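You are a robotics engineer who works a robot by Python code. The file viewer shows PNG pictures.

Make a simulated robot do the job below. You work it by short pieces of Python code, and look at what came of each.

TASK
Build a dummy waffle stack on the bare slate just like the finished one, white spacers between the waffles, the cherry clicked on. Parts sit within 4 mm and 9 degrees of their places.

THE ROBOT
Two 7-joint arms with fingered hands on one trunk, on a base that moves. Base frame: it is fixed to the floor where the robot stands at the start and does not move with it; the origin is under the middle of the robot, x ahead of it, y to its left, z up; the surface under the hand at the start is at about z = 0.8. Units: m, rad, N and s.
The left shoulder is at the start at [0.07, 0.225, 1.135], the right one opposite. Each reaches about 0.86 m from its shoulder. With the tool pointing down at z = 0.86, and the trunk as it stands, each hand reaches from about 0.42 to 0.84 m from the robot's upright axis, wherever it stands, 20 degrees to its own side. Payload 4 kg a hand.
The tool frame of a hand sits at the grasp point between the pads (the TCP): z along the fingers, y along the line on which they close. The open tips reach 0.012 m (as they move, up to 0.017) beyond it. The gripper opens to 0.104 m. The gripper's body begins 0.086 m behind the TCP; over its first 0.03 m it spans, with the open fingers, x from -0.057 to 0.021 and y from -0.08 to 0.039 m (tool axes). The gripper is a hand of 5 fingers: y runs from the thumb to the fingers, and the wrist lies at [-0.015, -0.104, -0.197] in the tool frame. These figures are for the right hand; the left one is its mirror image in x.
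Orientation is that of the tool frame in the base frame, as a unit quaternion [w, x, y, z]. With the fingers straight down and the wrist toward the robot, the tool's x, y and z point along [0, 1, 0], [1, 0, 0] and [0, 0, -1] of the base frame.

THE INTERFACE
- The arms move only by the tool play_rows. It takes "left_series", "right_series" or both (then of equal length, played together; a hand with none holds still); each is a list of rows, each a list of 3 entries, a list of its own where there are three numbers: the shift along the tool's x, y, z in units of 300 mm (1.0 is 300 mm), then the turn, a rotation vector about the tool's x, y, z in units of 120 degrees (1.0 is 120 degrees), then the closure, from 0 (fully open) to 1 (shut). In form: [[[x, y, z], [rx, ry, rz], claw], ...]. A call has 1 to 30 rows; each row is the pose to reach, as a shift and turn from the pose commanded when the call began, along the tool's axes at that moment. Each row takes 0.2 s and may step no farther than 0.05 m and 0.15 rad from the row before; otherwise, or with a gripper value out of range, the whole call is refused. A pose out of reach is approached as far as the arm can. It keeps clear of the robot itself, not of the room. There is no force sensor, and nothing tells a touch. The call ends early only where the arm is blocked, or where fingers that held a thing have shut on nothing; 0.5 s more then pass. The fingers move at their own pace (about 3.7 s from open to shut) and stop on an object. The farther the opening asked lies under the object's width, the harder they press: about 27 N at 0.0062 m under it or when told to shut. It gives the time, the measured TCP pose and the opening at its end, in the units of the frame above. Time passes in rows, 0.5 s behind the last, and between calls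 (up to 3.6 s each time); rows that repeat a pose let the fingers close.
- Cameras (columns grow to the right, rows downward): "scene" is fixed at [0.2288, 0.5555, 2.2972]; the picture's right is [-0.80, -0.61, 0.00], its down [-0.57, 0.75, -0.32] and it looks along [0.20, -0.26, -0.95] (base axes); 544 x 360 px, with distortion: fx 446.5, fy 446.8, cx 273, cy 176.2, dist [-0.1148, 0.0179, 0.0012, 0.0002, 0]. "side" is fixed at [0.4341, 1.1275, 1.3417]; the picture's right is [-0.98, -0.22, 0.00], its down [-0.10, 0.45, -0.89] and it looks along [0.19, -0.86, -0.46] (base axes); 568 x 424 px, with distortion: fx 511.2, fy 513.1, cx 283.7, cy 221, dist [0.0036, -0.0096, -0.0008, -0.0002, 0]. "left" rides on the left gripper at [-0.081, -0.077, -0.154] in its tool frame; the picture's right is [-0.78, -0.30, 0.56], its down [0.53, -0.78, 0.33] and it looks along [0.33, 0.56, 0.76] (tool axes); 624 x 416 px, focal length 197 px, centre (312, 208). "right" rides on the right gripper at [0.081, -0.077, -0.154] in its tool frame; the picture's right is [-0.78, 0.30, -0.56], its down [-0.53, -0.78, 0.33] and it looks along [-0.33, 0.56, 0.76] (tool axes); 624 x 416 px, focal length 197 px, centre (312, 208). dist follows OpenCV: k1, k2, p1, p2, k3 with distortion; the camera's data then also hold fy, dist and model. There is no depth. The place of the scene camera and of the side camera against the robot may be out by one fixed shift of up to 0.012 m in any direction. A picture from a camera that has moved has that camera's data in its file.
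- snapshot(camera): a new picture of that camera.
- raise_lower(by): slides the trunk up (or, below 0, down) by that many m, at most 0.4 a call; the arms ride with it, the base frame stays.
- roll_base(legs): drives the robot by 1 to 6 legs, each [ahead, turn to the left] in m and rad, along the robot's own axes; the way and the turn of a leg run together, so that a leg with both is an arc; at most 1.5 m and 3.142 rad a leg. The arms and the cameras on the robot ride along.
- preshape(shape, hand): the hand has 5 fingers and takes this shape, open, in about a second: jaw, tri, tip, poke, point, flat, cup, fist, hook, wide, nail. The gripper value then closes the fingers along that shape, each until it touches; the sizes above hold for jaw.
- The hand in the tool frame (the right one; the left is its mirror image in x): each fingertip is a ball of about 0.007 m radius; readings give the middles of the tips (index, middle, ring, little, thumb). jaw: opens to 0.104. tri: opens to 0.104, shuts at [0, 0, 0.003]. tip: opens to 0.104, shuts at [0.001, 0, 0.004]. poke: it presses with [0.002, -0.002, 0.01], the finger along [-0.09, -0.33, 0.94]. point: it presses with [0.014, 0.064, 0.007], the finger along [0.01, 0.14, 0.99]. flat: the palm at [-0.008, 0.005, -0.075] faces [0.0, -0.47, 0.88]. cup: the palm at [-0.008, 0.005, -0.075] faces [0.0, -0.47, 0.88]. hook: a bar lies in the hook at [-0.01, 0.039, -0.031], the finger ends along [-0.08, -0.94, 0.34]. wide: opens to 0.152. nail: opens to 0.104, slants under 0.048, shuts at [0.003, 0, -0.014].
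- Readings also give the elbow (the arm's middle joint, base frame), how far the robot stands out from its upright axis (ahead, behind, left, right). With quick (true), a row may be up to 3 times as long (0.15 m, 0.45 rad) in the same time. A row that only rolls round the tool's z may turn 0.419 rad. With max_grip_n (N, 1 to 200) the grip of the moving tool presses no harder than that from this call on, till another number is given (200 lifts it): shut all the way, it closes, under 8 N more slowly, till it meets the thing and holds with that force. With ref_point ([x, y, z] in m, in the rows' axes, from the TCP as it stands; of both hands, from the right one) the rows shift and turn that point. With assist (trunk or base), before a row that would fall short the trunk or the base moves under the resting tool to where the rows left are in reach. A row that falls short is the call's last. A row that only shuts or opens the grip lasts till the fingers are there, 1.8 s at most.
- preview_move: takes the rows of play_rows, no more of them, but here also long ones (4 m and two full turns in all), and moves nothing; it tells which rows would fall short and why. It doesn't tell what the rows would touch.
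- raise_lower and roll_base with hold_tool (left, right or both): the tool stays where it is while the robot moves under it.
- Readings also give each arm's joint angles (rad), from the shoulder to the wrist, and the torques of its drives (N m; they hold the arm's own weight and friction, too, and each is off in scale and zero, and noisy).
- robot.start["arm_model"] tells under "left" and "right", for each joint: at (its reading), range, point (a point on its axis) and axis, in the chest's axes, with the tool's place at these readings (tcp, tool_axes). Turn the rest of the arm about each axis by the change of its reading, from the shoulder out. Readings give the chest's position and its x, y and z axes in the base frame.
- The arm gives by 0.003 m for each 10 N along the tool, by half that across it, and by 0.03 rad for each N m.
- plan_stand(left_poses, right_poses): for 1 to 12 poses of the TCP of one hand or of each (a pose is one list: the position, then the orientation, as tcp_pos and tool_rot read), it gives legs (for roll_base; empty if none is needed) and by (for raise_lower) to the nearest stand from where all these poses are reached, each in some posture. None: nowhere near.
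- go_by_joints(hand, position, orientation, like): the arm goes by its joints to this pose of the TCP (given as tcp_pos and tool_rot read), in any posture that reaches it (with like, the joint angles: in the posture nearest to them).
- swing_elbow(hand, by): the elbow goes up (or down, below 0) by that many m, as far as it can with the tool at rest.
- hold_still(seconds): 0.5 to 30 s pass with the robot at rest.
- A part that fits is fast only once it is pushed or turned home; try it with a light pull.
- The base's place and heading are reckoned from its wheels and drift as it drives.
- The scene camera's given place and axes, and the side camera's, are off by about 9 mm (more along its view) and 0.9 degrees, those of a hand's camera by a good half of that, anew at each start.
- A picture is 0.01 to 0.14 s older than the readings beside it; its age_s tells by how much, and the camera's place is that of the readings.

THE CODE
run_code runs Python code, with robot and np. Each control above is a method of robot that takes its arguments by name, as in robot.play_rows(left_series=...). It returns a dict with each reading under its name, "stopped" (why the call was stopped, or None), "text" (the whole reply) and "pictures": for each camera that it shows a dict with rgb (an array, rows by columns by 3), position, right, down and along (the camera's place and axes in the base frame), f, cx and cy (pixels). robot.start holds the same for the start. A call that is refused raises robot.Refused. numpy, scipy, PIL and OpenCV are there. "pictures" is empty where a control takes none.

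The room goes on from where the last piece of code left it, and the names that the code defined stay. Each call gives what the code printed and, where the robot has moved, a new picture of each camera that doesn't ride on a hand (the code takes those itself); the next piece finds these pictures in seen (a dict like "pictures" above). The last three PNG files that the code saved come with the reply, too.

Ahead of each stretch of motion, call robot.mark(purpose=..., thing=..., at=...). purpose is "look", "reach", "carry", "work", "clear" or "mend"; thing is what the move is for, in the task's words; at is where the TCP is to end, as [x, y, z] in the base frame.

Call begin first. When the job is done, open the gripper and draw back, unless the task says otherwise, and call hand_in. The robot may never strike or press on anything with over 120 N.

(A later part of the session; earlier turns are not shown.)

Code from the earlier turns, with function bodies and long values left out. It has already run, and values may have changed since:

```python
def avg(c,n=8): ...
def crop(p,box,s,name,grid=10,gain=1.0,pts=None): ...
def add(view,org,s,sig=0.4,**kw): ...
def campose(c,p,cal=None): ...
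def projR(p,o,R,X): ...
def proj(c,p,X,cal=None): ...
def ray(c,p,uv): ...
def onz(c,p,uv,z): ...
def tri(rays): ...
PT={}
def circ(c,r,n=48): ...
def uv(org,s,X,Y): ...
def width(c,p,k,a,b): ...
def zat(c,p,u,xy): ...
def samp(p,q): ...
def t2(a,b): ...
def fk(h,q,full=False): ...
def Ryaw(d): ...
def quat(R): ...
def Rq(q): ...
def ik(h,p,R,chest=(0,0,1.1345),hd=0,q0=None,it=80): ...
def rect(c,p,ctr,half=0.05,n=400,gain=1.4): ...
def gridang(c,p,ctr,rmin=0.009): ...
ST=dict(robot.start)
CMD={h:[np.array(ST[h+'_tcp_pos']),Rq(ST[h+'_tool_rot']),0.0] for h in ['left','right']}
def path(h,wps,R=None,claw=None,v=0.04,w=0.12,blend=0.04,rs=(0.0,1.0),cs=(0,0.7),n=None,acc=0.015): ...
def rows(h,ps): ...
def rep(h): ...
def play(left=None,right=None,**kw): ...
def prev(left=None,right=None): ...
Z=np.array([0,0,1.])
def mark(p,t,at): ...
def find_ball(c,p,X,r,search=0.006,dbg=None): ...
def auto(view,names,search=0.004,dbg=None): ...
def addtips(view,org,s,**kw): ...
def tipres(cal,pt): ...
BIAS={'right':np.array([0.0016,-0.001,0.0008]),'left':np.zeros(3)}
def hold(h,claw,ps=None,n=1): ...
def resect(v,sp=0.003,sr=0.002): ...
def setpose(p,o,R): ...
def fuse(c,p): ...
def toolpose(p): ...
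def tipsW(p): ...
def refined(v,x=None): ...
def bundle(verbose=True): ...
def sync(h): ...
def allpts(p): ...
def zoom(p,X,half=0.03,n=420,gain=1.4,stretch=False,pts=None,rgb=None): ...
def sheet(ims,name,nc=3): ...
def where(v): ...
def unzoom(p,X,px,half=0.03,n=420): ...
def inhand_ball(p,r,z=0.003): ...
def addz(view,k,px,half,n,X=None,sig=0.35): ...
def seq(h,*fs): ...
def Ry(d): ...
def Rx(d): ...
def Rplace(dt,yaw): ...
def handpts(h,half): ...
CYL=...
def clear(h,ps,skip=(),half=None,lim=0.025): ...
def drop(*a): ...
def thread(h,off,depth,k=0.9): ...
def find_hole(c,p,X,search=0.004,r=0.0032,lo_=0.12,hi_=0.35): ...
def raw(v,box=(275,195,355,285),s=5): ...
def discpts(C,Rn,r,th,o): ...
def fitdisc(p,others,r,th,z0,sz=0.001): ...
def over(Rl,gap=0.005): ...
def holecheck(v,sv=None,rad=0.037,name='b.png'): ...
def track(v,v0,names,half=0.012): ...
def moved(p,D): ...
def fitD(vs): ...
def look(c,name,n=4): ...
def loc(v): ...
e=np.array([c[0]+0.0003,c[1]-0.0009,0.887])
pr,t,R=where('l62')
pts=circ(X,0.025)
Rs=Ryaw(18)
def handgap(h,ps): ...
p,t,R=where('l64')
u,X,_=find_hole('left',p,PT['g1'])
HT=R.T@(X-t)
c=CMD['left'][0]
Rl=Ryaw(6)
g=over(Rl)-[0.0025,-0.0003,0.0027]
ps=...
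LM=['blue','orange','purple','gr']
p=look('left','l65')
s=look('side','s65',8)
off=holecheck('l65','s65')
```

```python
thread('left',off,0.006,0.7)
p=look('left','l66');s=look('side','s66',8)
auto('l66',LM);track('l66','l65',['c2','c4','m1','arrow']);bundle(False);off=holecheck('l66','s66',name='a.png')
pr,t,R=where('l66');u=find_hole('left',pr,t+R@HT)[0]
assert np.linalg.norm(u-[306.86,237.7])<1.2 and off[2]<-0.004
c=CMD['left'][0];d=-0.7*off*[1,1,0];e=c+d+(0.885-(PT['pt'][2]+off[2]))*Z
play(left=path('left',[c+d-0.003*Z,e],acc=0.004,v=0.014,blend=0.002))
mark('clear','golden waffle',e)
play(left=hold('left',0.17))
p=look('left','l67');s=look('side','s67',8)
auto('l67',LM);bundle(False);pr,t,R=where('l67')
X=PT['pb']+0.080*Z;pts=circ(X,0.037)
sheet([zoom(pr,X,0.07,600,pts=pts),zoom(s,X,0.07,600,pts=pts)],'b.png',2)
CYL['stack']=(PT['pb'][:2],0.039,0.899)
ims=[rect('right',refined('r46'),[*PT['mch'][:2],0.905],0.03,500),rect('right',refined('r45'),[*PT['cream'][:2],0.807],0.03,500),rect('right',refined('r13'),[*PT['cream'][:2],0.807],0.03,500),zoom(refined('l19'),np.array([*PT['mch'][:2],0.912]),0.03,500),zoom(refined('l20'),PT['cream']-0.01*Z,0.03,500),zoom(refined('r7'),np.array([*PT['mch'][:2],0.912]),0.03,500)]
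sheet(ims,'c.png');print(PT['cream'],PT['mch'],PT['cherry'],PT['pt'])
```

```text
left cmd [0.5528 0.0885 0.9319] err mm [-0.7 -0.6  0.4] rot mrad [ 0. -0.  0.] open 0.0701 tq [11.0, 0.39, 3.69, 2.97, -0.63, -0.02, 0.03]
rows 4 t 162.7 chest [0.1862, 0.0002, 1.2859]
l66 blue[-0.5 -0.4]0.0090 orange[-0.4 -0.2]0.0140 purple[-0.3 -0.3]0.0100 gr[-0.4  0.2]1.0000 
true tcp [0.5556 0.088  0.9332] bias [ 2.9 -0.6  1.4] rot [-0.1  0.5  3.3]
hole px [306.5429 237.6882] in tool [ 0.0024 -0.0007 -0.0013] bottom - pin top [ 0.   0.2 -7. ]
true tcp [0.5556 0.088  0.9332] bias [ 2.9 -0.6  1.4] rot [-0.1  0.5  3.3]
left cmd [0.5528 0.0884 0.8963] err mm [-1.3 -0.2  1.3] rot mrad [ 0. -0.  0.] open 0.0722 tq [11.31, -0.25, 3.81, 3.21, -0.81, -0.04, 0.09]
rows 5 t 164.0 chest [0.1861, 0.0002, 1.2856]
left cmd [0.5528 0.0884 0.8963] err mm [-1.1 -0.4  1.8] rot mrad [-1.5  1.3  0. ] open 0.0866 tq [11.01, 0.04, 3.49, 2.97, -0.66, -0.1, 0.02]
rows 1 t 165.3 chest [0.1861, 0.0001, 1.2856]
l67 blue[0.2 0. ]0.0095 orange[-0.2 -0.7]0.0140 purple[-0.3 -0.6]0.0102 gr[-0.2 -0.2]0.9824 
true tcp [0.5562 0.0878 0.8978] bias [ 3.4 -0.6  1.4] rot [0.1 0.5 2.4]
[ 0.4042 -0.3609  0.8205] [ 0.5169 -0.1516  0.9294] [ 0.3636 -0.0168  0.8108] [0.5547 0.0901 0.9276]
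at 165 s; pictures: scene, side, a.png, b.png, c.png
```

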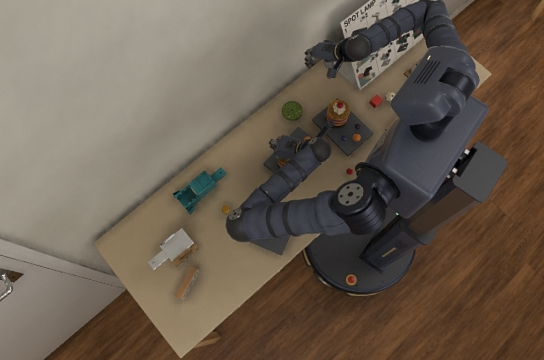

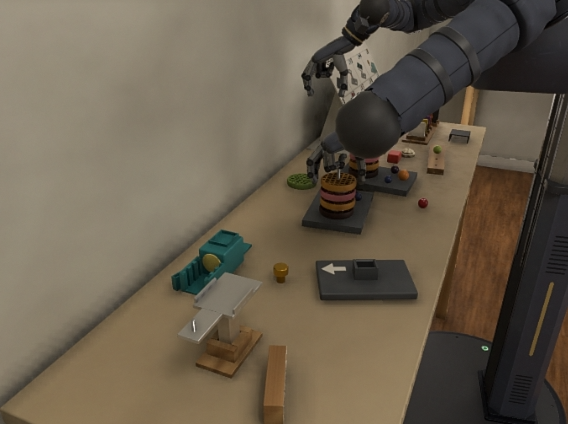

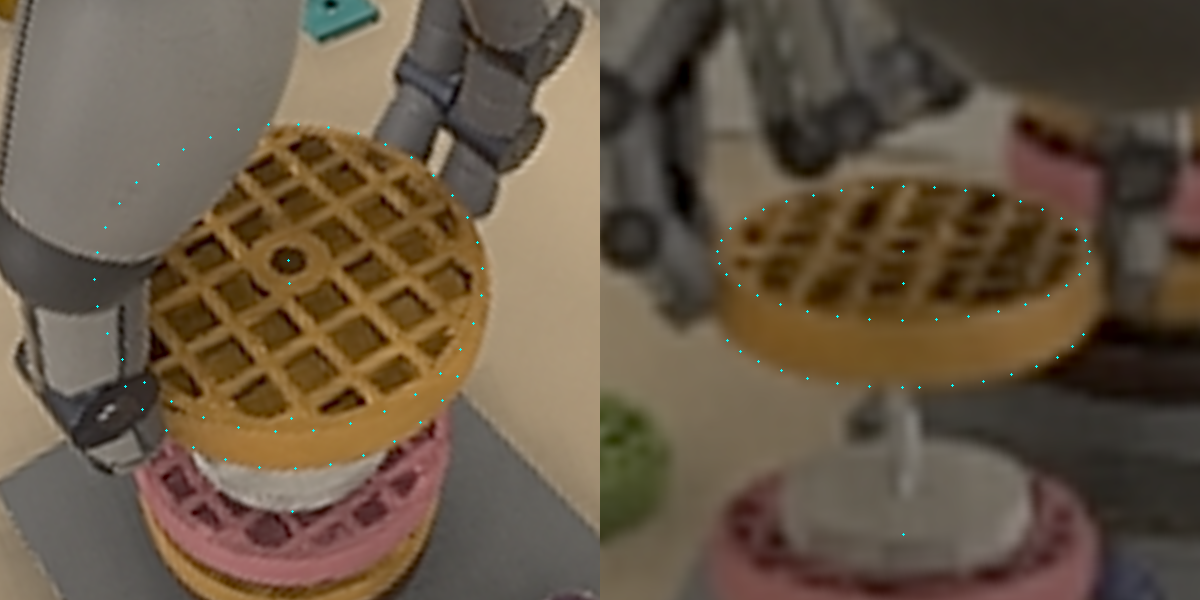

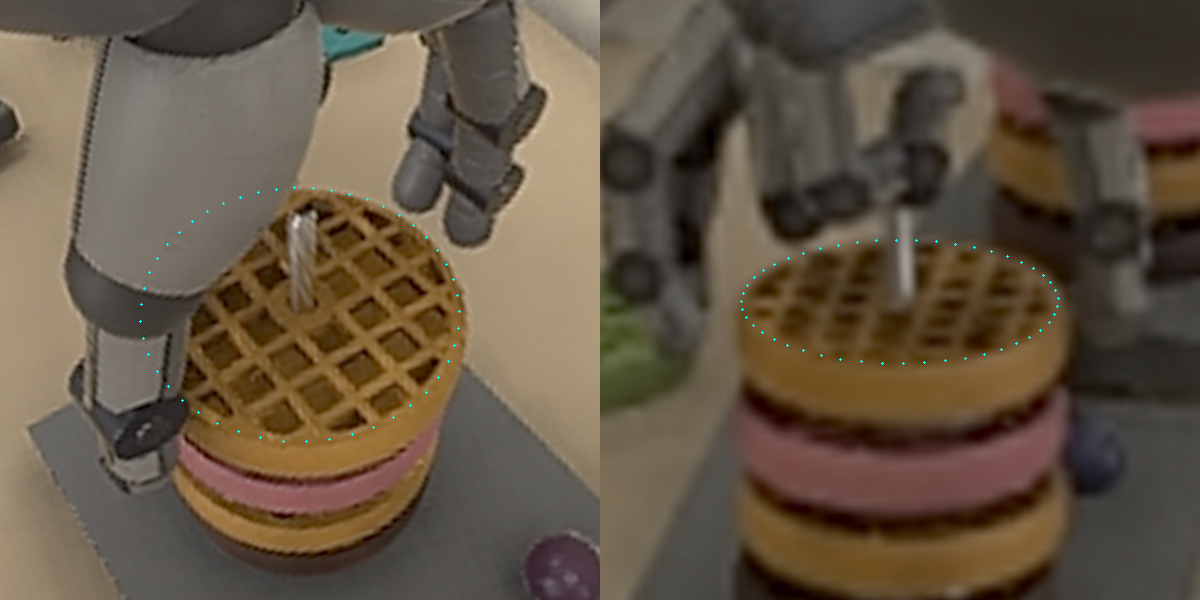

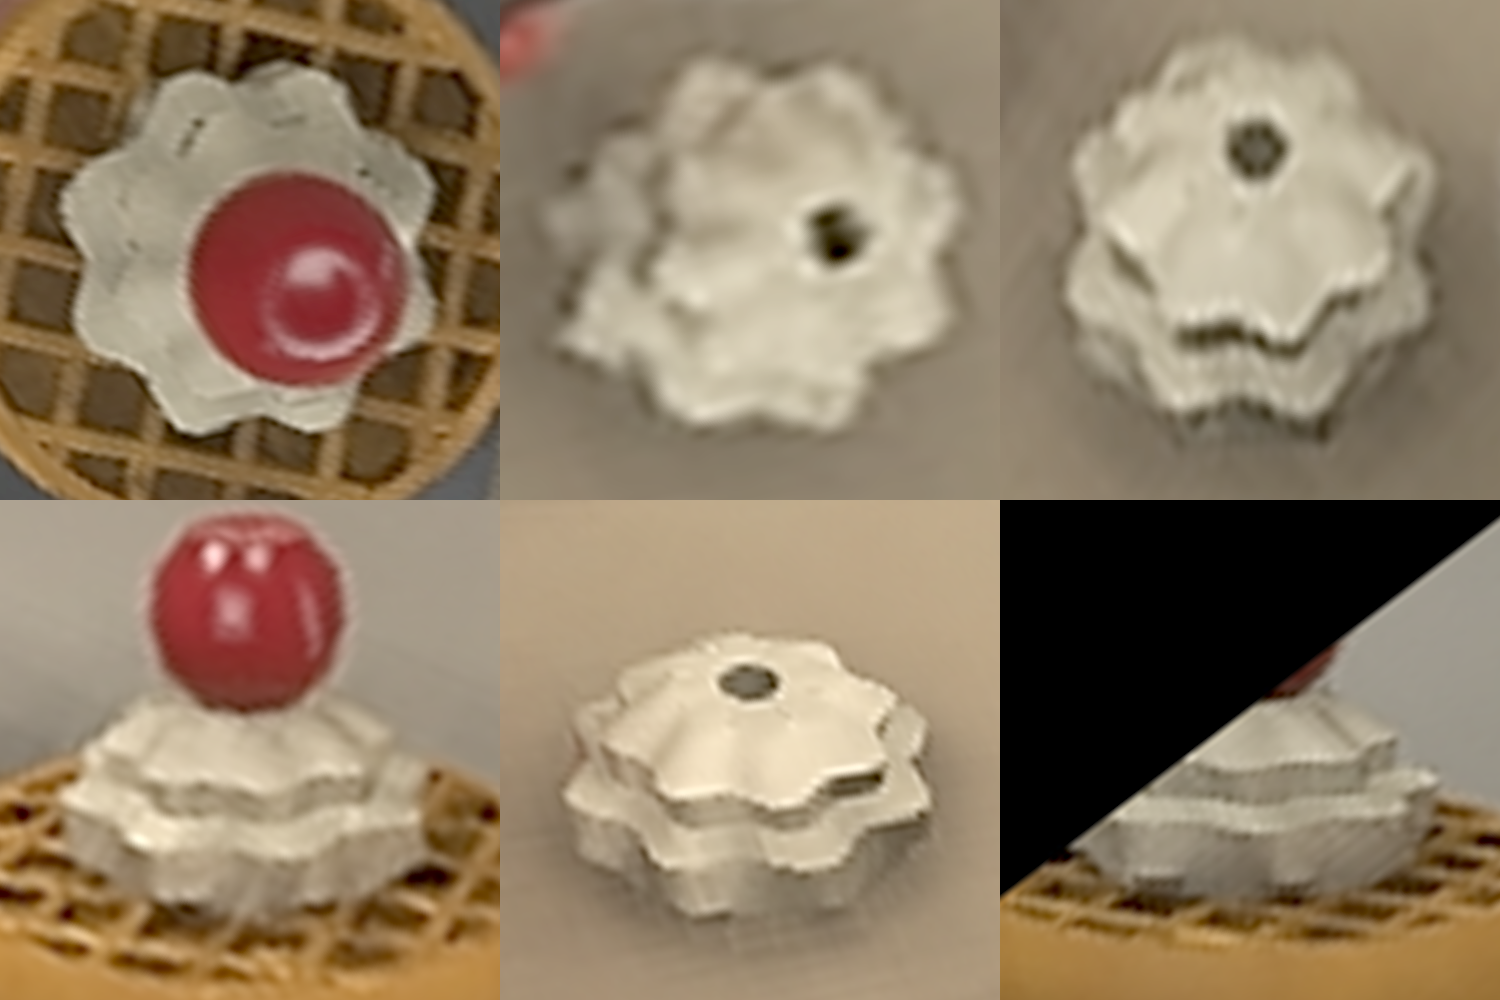

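```python
c=CMD['left'][0];g=np.array([0.585,0.36,1.0])
mark('clear','golden waffle',g)
ps=path('left',[c+[0,0.003,0.075],g],Ryaw(0),0.0,rs=(0.3,1),cs=(0.2,1),acc=0.012);clear('left',ps);prev(left=ps)
play(left=ps)
before={h:(np.array(ST[h+'_tcp_pos']),Rq(ST[h+'_tool_rot'])) for h in CMD}
mark('reach','cream',PT['cream'])
r=robot.roll_base(legs=[[-0.185,0.0]]);ST.update(r);print(r['stopped'],r['robot x, y, heading'],r['chest position'],r['chest axes'],r['time_s'])
for h in CMD: CMD[h][0]=CMD[h][0]+np.array(ST[h+'_tcp_pos'])-before[h][0]
DD=np.zeros(3)
p=look('right','r68');l=look('left','l68')
crop(p,(0,0,624,416),2,'a.png',20,1.3,pts=allpts(p))
crop(l,(0,0,624,416),2,'b.png',20,1.3,pts=allpts(l))
```

```text
near: {'pin': (0.0135, 0, 13), 'stack': (0.0034, 0, 1)}
11 left hand would fall short: row 5, 6, 7, 8, 9 (row 5: joint 4 at its end (1 is at the shoulder); short by 0.03 m and 0.017 rad; another posture of the arm reaches the last pose; with assist the robot looks for a place from which the rows are in reach)
left fingertips at the last pose, as now bent (base frame): [[0.634, 0.352, 0.999], [0.634, 0.37, 0.999], [0.577, 0.386, 1.06], [0.575, 0.398, 1.067], [0.533, 0.361, 0.999]]
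left cmd [0.585 0.36  1.   ] err mm [ -26.4 -216.3  -18.9] rot mrad [ 0.   0.  99.1] open 0.0912 tq [10.81, 1.12, 3.32, 1.8, -0.77, -0.15, 0.02]
rows 11 t 166.8 chest [0.1855, -0.0014, 1.2857]
None [-0.0027, 0.0022, -0.003] [-0.0, 0.0004, 1.2848] [[1.0, -0.0014, -0.003], [0.0014, 1.0, 0.0001], [0.003, -0.0001, 1.0]] 168.5
at 169 s; pictures: scene, side, a.png, b.png
```

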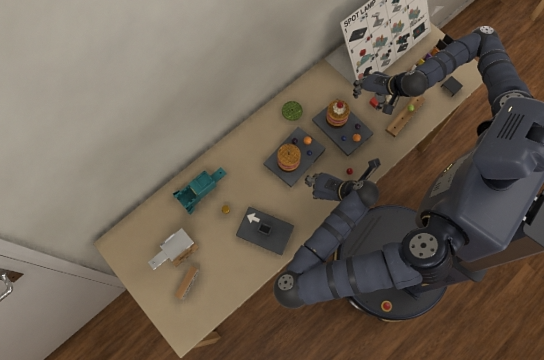

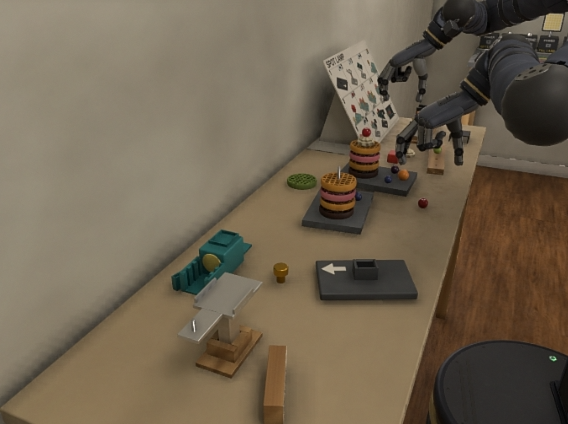

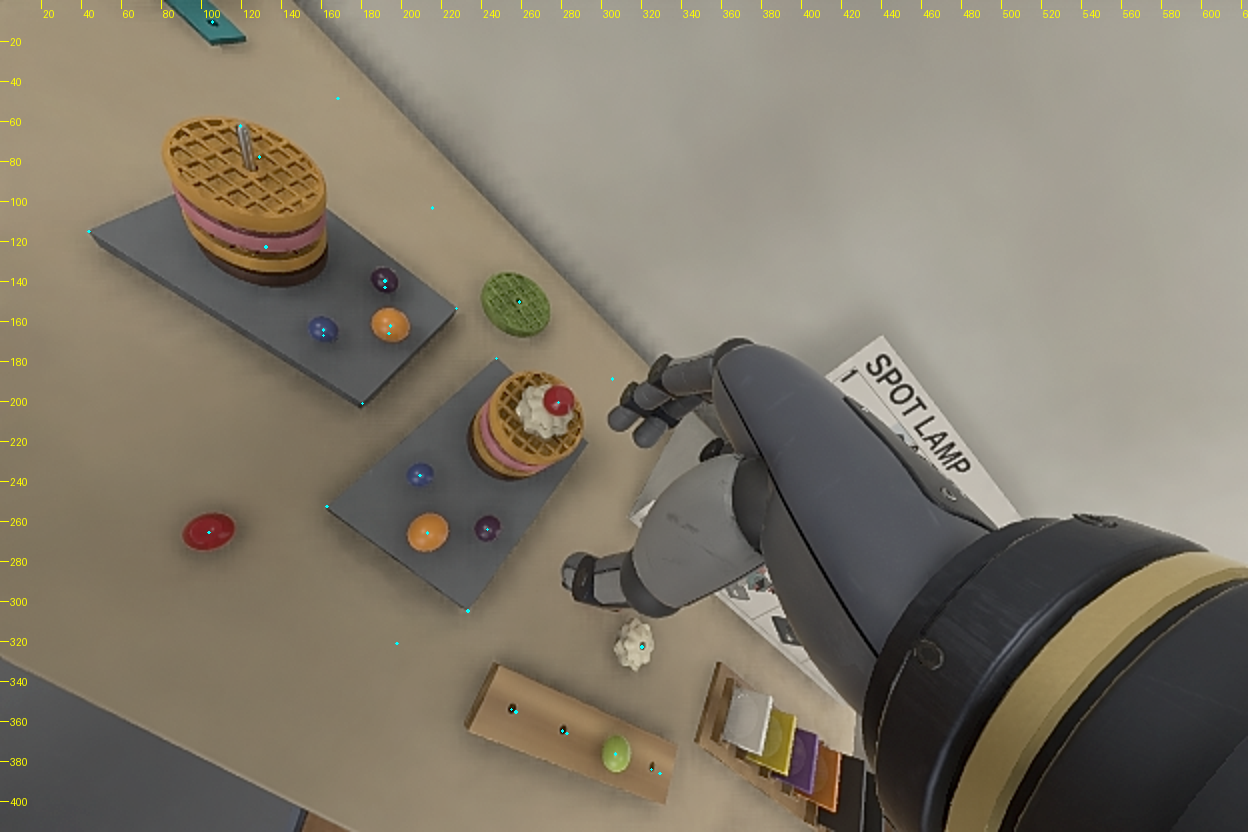

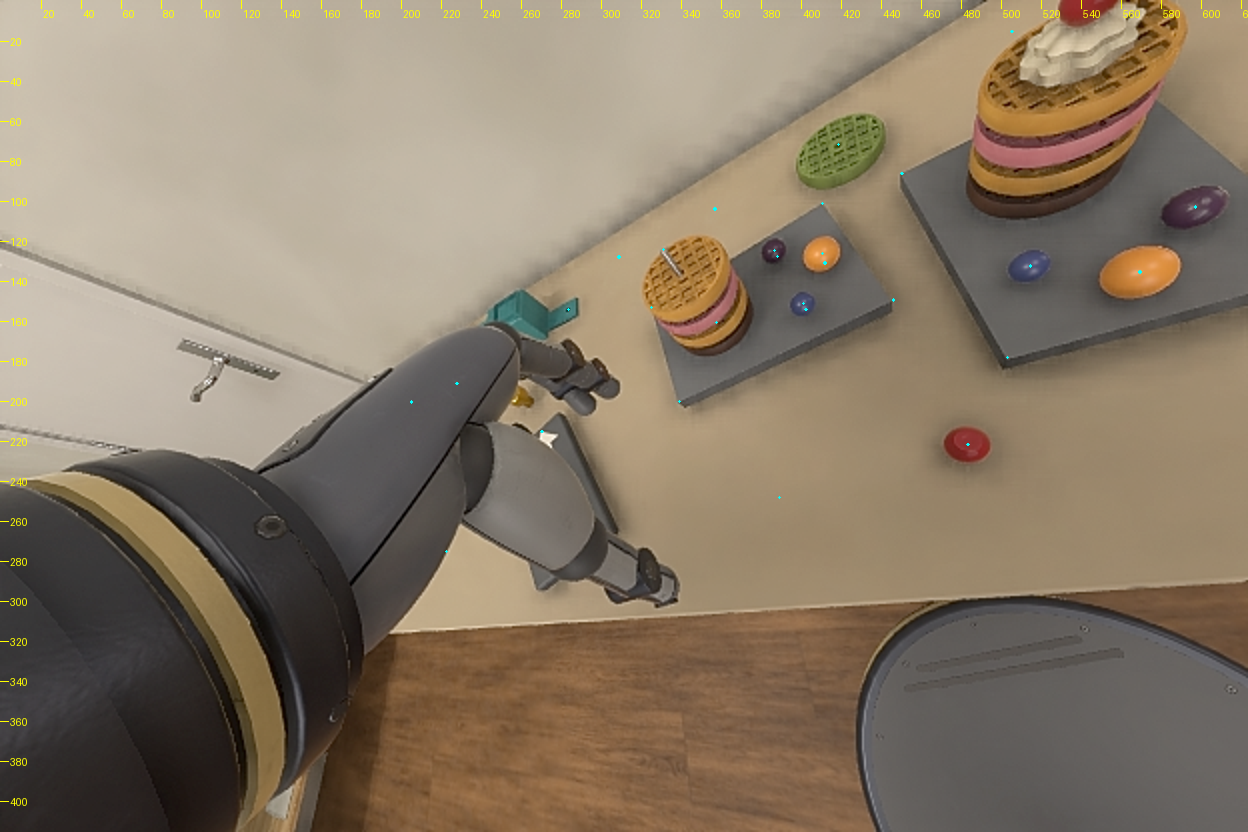

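```python
auto('r68',['gr','blue','orange','purple','mch','cherry','mblue','mor','mpur','cream','rgr']);auto('l68',['gr','blue','orange','purple','cherry','mblue','mor','lamp'])
DD=fitD(['r68','l68']);bundle(['pt','cream','cherry'])
for h in CMD:
    print(robot.preview_move(**{h+'_series':[[[0,0,0],[0,0,0],0.2]]})['text'])
    print(np.array(ST[h+'_tcp_pos'])+np.array(ST[h+'_fingertips'])@Rq(ST[h+'_tool_rot']).T)
sheet([zoom(refined(v),PT['pt'],0.012,500,pts=PT['pt']) for v in ['r68','l68','l67']],'a.png')
```

```text
r68 gr[-0.2 -0.4]0.9793 blue[ 0.1 -0.5]0.0093 orange[ 0.2 -0.4]0.0140 purple[ 0.  -0.2]0.0104 mch[ 0.1 -0.9]0.0115 cherry[ 0.4 -0.6]0.0113 mblue[ 1.1 -1. ]0.0083 mor[ 0.3 -0.4]0.0140 mpur[ 0.1 -0.5]0.0103 cream[ 0.4 -0.6]0.9644 rgr[ 0.5 -0.4]0.0120 
l68 gr[-0.2  0.4]0.8310 blue[-0.6  0.4]0.0096 orange[-0.4  0.3]0.0140 purple[-0.4  0.3]0.0105 cherry[-0.8 -0. ]0.0113 mblue[-0.9  0.2]0.0095 mor[-0.9  0.3]0.0140 lamp[-0.3  0.2]0.7899 
D [-0.0006  0.0003 -0.0014] rms 0.8560047778394408
left [ 1.9  7.6 -4.8  1.1  4.5 -2.1] [0.3 0.3 0.4 0.9 0.8 0.7]
right [  5.2  -1.4   0.6 -11.3   0.7 -10.3] [0.3 0.3 0.5 0.8 1.  0.7]
cherry [ 0.3636 -0.0168  0.8108] [0.3 0.3 0.5]
cream [ 0.4041 -0.3609  0.8206] [0.5 0.5 0.7]
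pt [0.5547 0.0901 0.9276] [0.5 0.3 0.5]
rms 0.3618862346664888
big ('r68', 'mblue') [-0.7678  0.466 ]
every row is in reach
left fingertips at the last pose, as now bent (base frame): [[0.424, 0.141, 0.977], [0.422, 0.158, 0.977], [0.361, 0.169, 1.037], [0.358, 0.18, 1.043], [0.316, 0.14, 0.978]]
[[0.4262 0.1406 0.975 ]
 [0.4239 0.1581 0.9759]
 [0.3631 0.1688 1.0356]
 [0.3607 0.1808 1.0417]
 [0.3184 0.139  0.9762]]
every row is in reach
right fingertips at the last pose, as now bent (base frame): [[0.473, -0.165, 1.016], [0.473, -0.182, 1.016], [0.428, -0.198, 1.075], [0.427, -0.209, 1.082], [0.396, -0.173, 1.017]]
[[ 0.4782 -0.1663  1.0155]
 [ 0.4766 -0.1829  1.0157]
 [ 0.4331 -0.1991  1.0748]
 [ 0.431  -0.2096  1.0814]
 [ 0.4003 -0.1744  1.0162]]
at 169 s; pictures: scene, side, a.png
```

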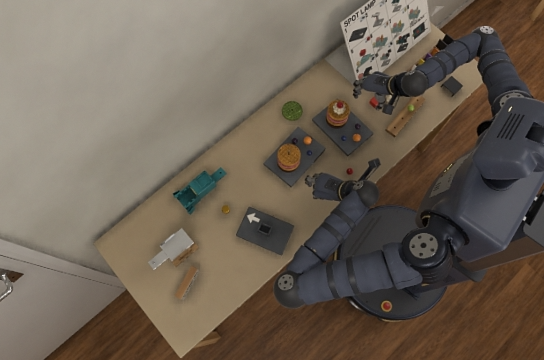

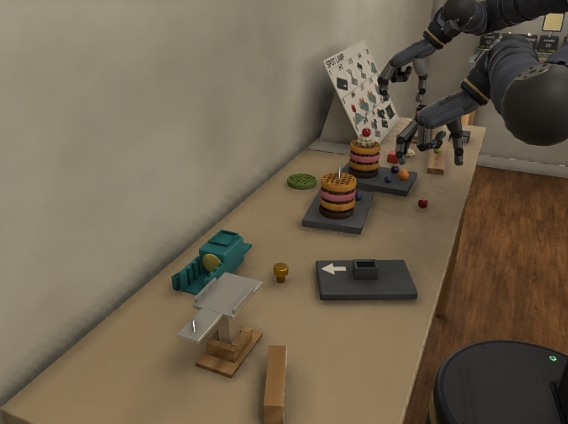

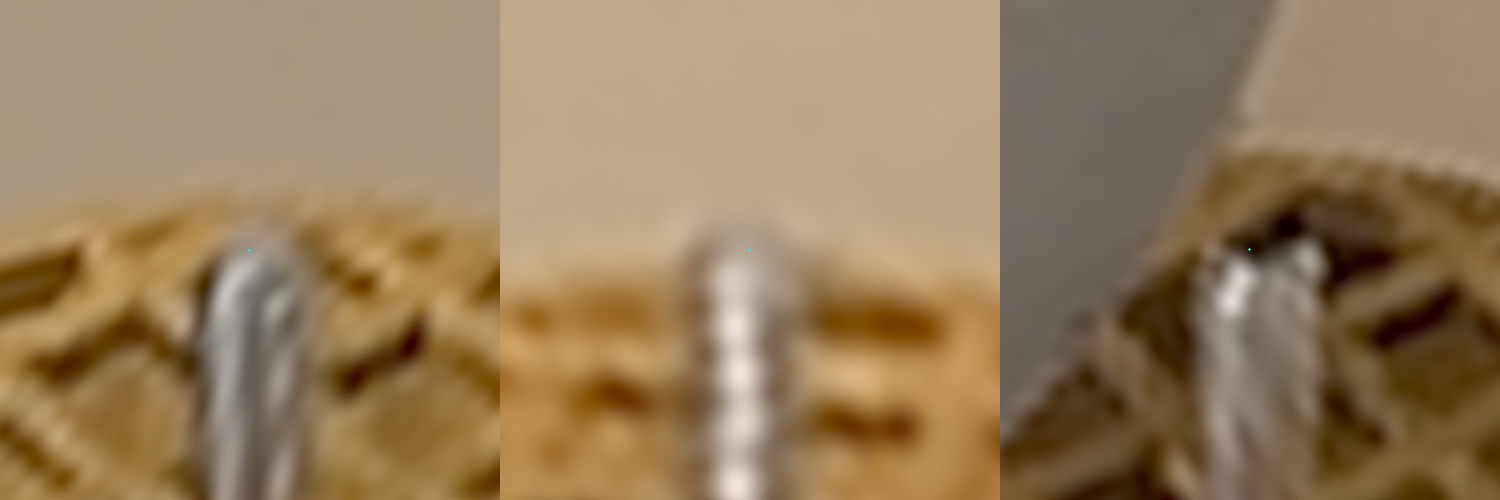

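```python
drop(('r68','mblue'))
CMD['left']=[np.array(ST['left_tcp_pos'])+[-0.002,0,0.0014],Rq(ST['left_tool_rot']),0.13]
CMD['right'][0]=np.array(ST['right_tcp_pos'])+[-0.0042,0.0008,0.0004];CMD['right'][1]=Ryaw(0)
def ok(left=None,right=None):
    D={h:x for h,x in [('left',left),('right',right)] if x}
    n=max(map(len,D.values()));D={h:x+[x[-1]]*(n-len(x)) for h,x in D.items()}
    tx=robot.preview_move(**{h+'_series':rows(h,x) for h,x in D.items()})['text'];assert tx.startswith('every row is in reach'),tx
g=np.array([*PT['cream'][:2],0.852])
pr_=path('right',[[0.425,-0.29,0.925],g+0.04*Z,g],Ryaw(0),0.48,acc=0.011);clear('right',pr_+[[g-0.04*Z,Ryaw(0),0.48]])
pl=path('left',[[0.385,0.19,0.925],[0.395,0.28,0.915]],Ryaw(0),0.1,acc=0.006)
ok(pl,pr_)
mark('reach','cream',g)
play(left=pl,right=pr_)
p=look('right','r69');l=look('left','l69');print(ST['right_fingertips'])
auto('r69',['cream','rgr','kp','kb','ko','mpur','mor']);auto('l69',['gr','blue','orange','purple','cherry','mblue','mor','mch']);bundle(['cream']);p,t,R=where('r69')
crop(p,(0,0,624,416),2,'a.png',20,1.3,pts=allpts(p))
crop(l,(0,0,624,416),2,'b.png',20,1.3,pts=allpts(l))
sheet([zoom(p,PT['cream']-0.01*Z,0.035,600,pts=np.vstack([circ([*PT['cream'][:2],0.808],0.022),circ([*PT['cream'][:2],0.8],0.019)]))],'c.png',1)
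```

```text
near: {'cube': (0.0187, 11, 3), 'rgr': (0.0194, 11, 16)}
left cmd [0.395 0.28  0.915] err mm [-0.8 -0.6  0.2] rot mrad [-2.8 -2.8  0. ] open 0.0936 tq [6.94, 3.6, 3.74, 2.39, -0.61, 0.13, 0.03]
right cmd [ 0.4041 -0.3609  0.852 ] err mm [ 1.   1.3 -1.7] rot mrad [-1.4 -1.4  0. ] open 0.0545 tq [6.07, 8.72, 5.5, 3.36, -0.64, 0.29, -0.15]
rows 10 t 170.9 chest [-0.0035, -0.0002, 1.2849]
[[0.0076, 0.0338, 0.0034], [-0.0084, 0.0342, 0.0043], [-0.0234, -0.0076, -0.056], [-0.0356, -0.0084, -0.0615], [-0.0007, -0.0352, 0.0027]]
r69 cream[-0.6  0.3]0.9756 rgr[-0.8  0.3]0.0120 kp[-0.4  0.6]0.9811 kb[-0.6  0.3]1.0000 ko[-1.1 -1. ]0.9814 mpur[0.3 1.2]0.0106 mor[1.2 1.8]0.0140 
l69 blue[0.6 1. ]0.0096 orange[0.9 1. ]0.0140 purple[0.6 0.6]0.0106 
left [ 1.9  7.6 -4.8  1.2  4.4 -2.2] [0.3 0.3 0.4 0.9 0.8 0.7]
right [  5.3  -1.4   0.6 -11.3   0.6 -10.3] [0.3 0.3 0.5 0.8 1.  0.7]
cream [ 0.4041 -0.3609  0.8206] [0.5 0.4 0.7]
rms 0.3523489060893144
true tcp [ 0.4043 -0.36    0.8517] bias [ 0.1  0.9 -0.3] rot [-1.1 -2.1 -1.2]
at 171 s; pictures: scene, side, a.png, b.png, c.png
```

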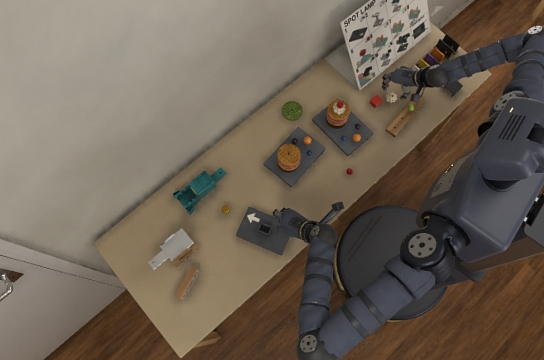

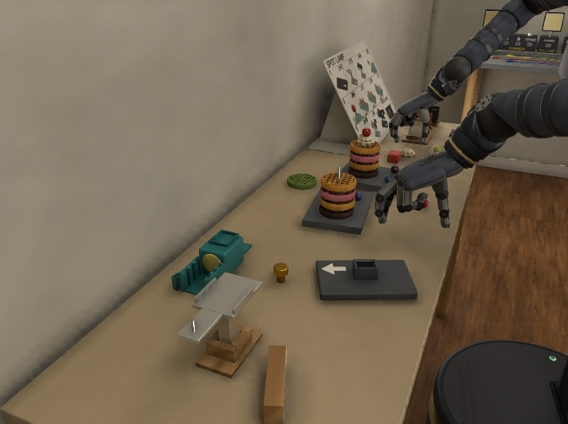

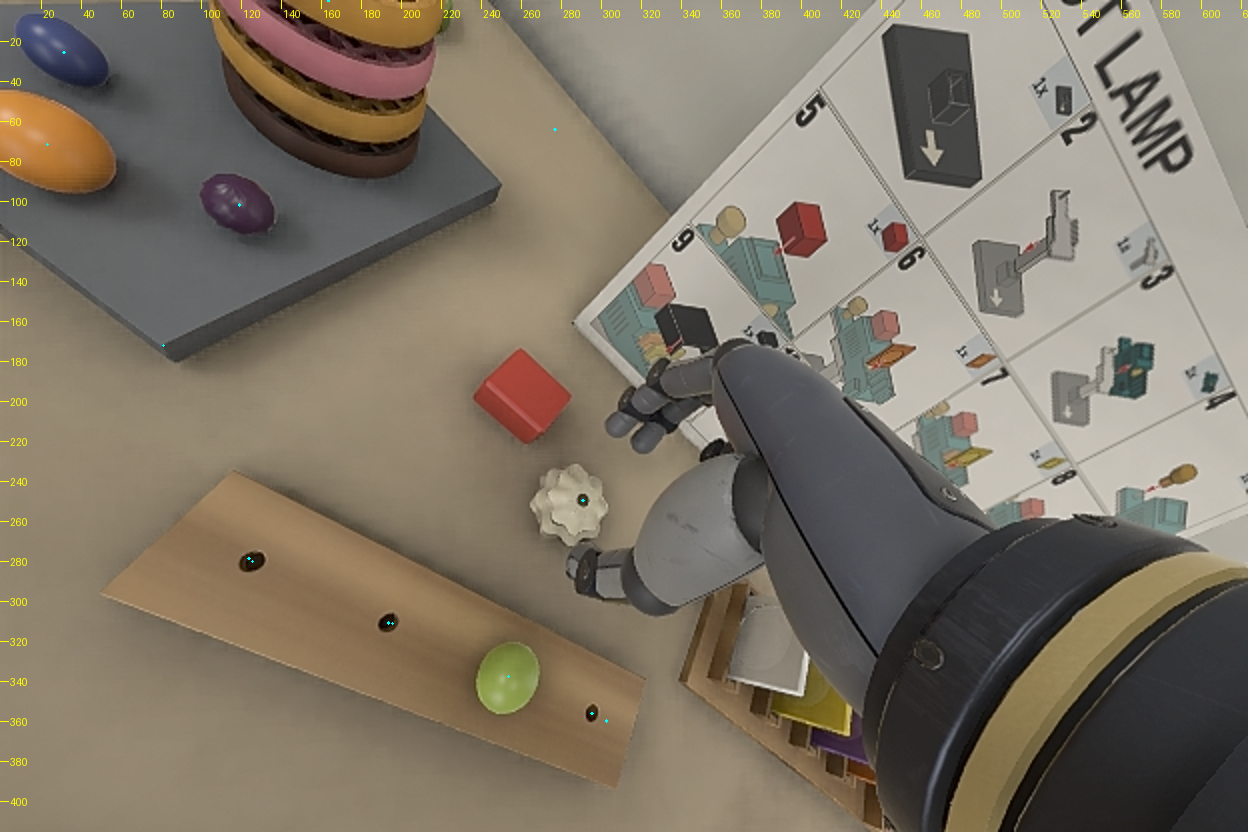

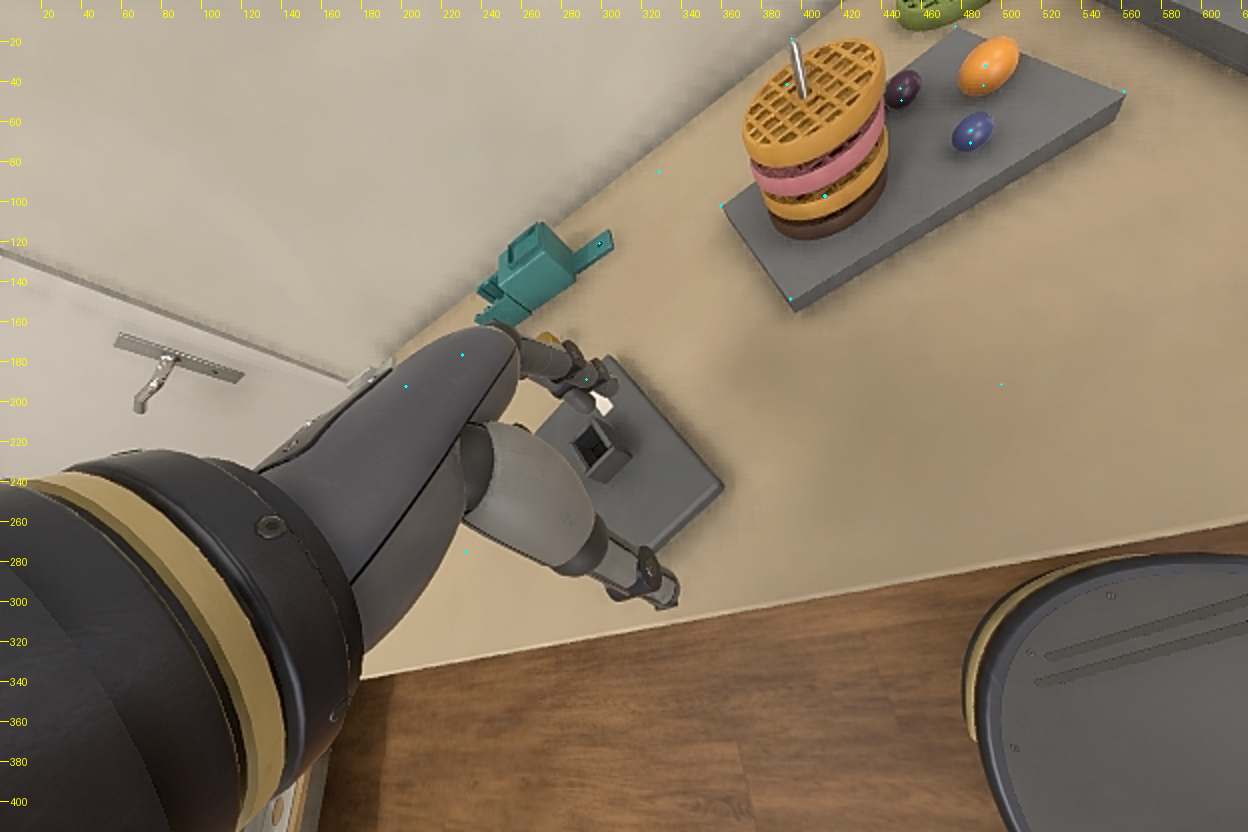

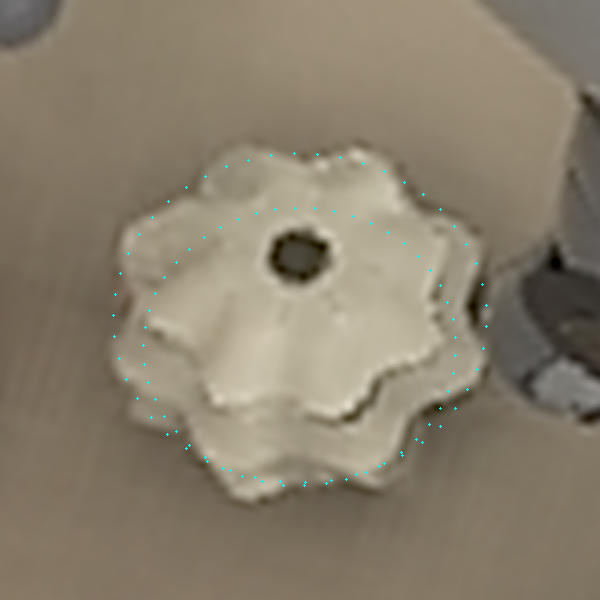

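```python
g=np.array([*PT['cream'][:2],0.8113])+[0.001,0,0]-BIAS['right']*[1,0.5,0]
mark('reach','cream',g)
play(right=hold('right',1.0,path('right',[g],acc=0.006)),max_grip_n=3)
p=look('right','r70');s=look('side','s70',8);print(ST['right_fingertips'])
auto('r70',['rgr','kp','kb','ko','mpur']);bundle(False);p,t,R=where('r70')
u,X,_=find_hole('right',p,PT['cream']);print('hole',u,X-PT['cream'],'in tool',R.T@(X-t))
sheet([zoom(q,t,0.05,600,pts=np.vstack([tipsW(p),X,circ([*X[:2],0.808],0.022)])) for q in (p,s)],'b.png',2)
```

```text
right cmd [ 0.405  -0.3613  0.8113] err mm [0.7 2.  1. ] rot mrad [-1.4 -1.4 -0. ] open 0.0342 tq [5.44, 7.6, 3.45, 2.82, -0.22, 0.04, -0.3]
rows 6 t 173.9 chest [-0.0037, 0.0001, 1.285]
[[0.0096, 0.0219, 0.004], [-0.009, 0.0214, 0.0051], [-0.0245, -0.0071, -0.0589], [-0.0368, -0.008, -0.0649], [-0.0009, -0.0286, 0.003]]
r70 rgr[-1.1  2. ]0.0122 kp[-2.6  1.8]0.9810 kb[-1.5  1.6]1.0000 ko[-0.5  1.8]0.9813 mpur[-1.9  0.1]0.0108 
true tcp [ 0.4054 -0.3603  0.8122] bias [0.4 1.  0.9] rot [-1.8 -1.7 -1.6]
hole [310.7376 245.3102] [-0.0014 -0.0002  0.    ] in tool [-0.0008 -0.0027 -0.0084]
at 174 s; pictures: scene, side, b.png
```

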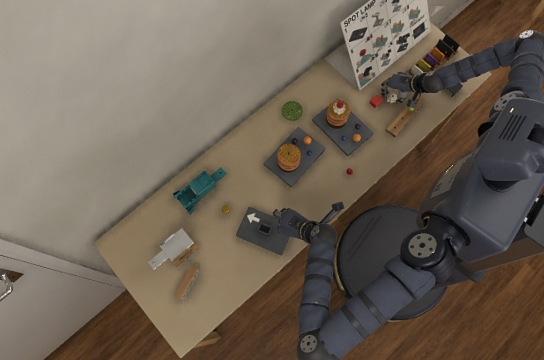

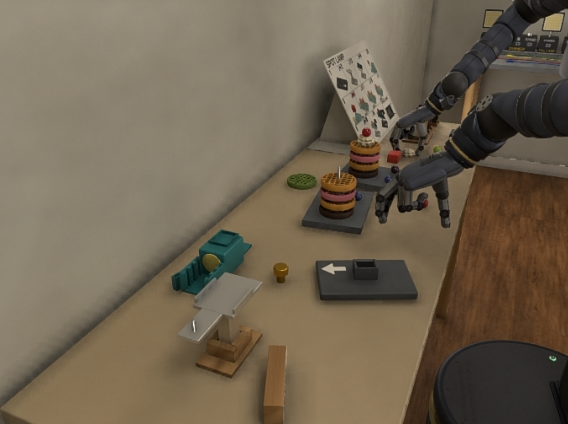

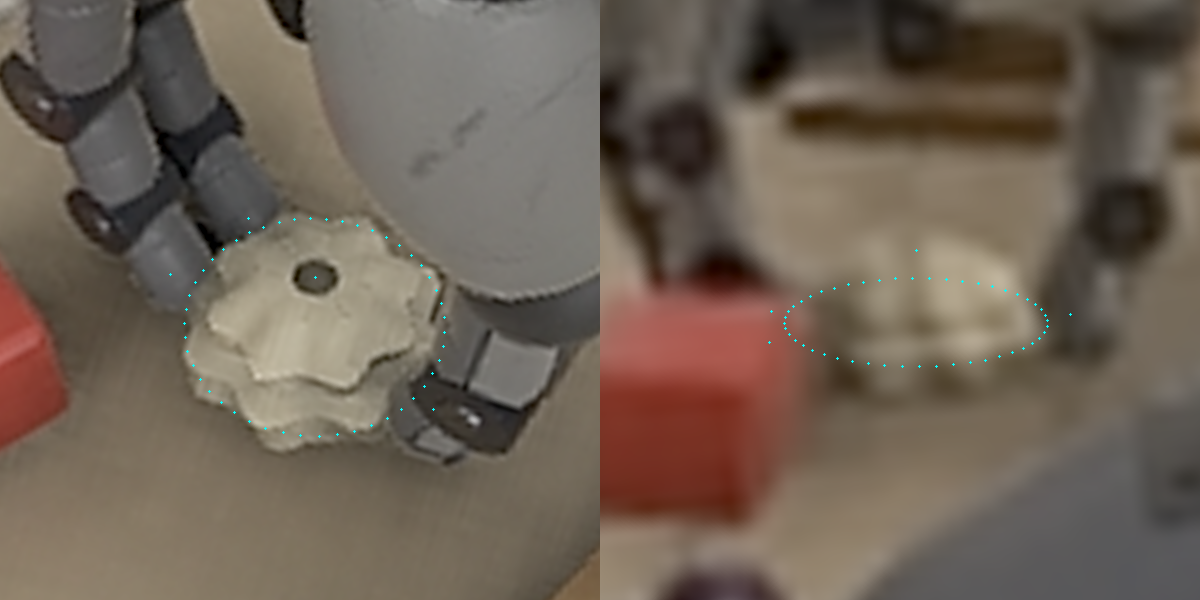

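```python
HT=R.T@(X-t);TH=0.0206;RT=np.eye(3)
mark('carry','cream',[*PT['pb'][:2],0.911])
play(right=path('right',[CMD['right'][0]+0.03*Z],acc=0.004),max_grip_n=2.5)
p=look('right','r71');s=look('side','s71',8);print(ST['right_fingertips'])
auto('r71',['rgr','kp','kb','ko','mpur']);bundle(False);p,t,R=where('r71')
u,X,_=find_hole('right',p,t+R@HT);print('hole',u,'in tool',R.T@(X-t))
sheet([zoom(q,t,0.05,600,pts=np.vstack([tipsW(p),X,circ(X-0.0126*Z,0.022)])) for q in (p,s)],'b.png',2)
c=CMD['right'][0];Rl=Ryaw(9);g=over(Rl)-[0.001,0.001,0]
ps=path('right',[[c[0],c[1],0.89],[0.405,-0.10,0.955],[0.50,0.045,0.966],g+0.018*Z,g],Rl,blend=0.05,acc=0.009,v=0.038,rs=(0.2,0.9));clear('right',ps,half=0.018);ok(right=ps);handgap('right',ps)
```

```text
right cmd [ 0.405  -0.3613  0.8413] err mm [-0.4  1.  -1.5] rot mrad [-2.8 -0.  -0. ] open 0.0326 tq [6.3, 8.82, 5.56, 3.42, -0.61, 0.33, -0.15]
rows 5 t 175.4 chest [-0.0032, -0.0003, 1.285]
[[0.0091, 0.0205, 0.0051], [-0.009, 0.0214, 0.0051], [-0.0251, -0.0054, -0.0598], [-0.036, -0.0072, -0.0662], [0.0001, -0.0293, 0.0034]]
r71 rgr[-1.5  1.8]0.0122 kp[-2.7  1.9]0.9887 kb[-1.9  1.7]1.0000 ko[-1.1  1.6]0.9779 mpur[-2.4  0.5]0.0107 
true tcp [ 0.4043 -0.3613  0.8405] bias [-0.7  0.1 -0.8] rot [-2.7 -0.9 -2. ]
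hole [310.3499 245.1939] in tool [-0.0003 -0.0028 -0.0084]
near: {'cube': (0.0231, 0, 0), 'pin': (0.017, 19, 2)}
gap between hands 0.08671517502865544
at 175 s; pictures: scene, side, b.png
```

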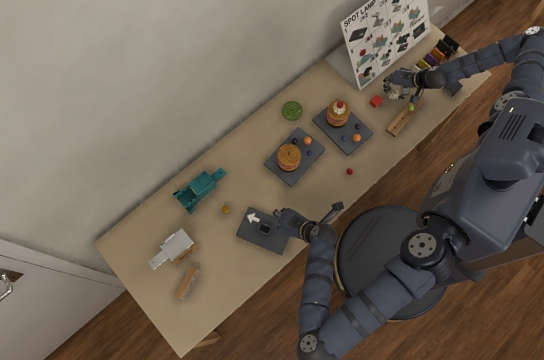

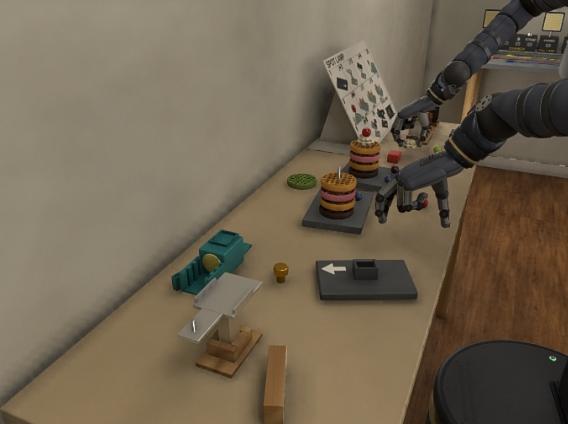

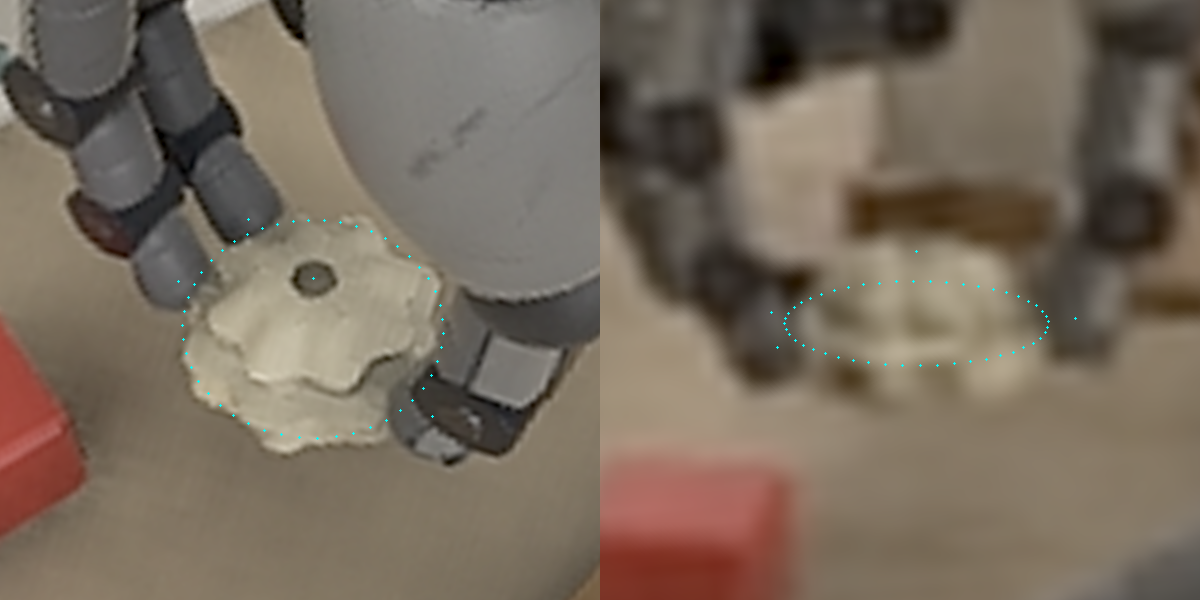

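```python
play(right=ps)
p=look('right','r72');s=look('side','s72',8);l=look('left','l72');print(ST['right_fingertips'])
auto('r72',['blue','lamp']);track('r72','r42',['arrow','c1','c3','c4']);auto('l72',['blue','orange','purple','lamp']);bundle(False);print(resect('r72')[1]);off=holecheck('r72','s72',0.02)
crop(p,(0,0,624,416),2,'a.png',20,1.3,pts=allpts(refined('r72')))
l=refined('l72');ax=np.array([PT['pt']+z*Z for z in [-0.03,0,0.005,0.0256]])
sheet([zoom(l,PT['pt']+0.005*Z,0.04,600,pts=ax),zoom(refined('r72'),PT['pt']-0.01*Z,0.05,600,pts=np.vstack([ax,circ(PT['pb']+0.08*Z,0.037)]))],'c.png',2)
```

```text
right cmd [0.5563 0.0902 0.9447] err mm [0.3 1.6 0.7] rot mrad [-2.6 -3.  -4.2] open 0.0336 tq [15.25, -4.83, 5.67, 4.81, -0.88, 0.61, -0.16]
rows 19 t 179.6 chest [-0.0032, -0.0002, 1.2844]
[[0.0091, 0.0205, 0.0051], [-0.009, 0.0214, 0.0051], [-0.0251, -0.0054, -0.0598], [-0.036, -0.0072, -0.0662], [-0.0016, -0.0306, 0.0028]]
r72 blue[-0.9  1.2]0.0093 lamp[-0.3  0.2]0.9735 
l72 blue[0.6 1. ]0.0095 orange[1.  0.9]0.0140 purple[0.6 0.7]0.0103 lamp[0.1 0.5]0.9409 
{'blue': [-0.2, 0.1], 'lamp': [-0.4, 0.1], 'arrow': [-0.0, -0.0], 'c1': [-0.1, -0.0], 'c3': [0.3, 0.1], 'c4': [0.3, -0.2]}
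true tcp [0.5569 0.0908 0.9452] bias [0.6 0.6 0.5] rot [-4.2 -2.3 -3.9]
hole px [310.5519 245.5591] in tool [-0.0007 -0.0029 -0.0084] bottom - pin top [-0.6 -0.4  5.5]
at 180 s; pictures: scene, side, b.png, a.png, c.png
```

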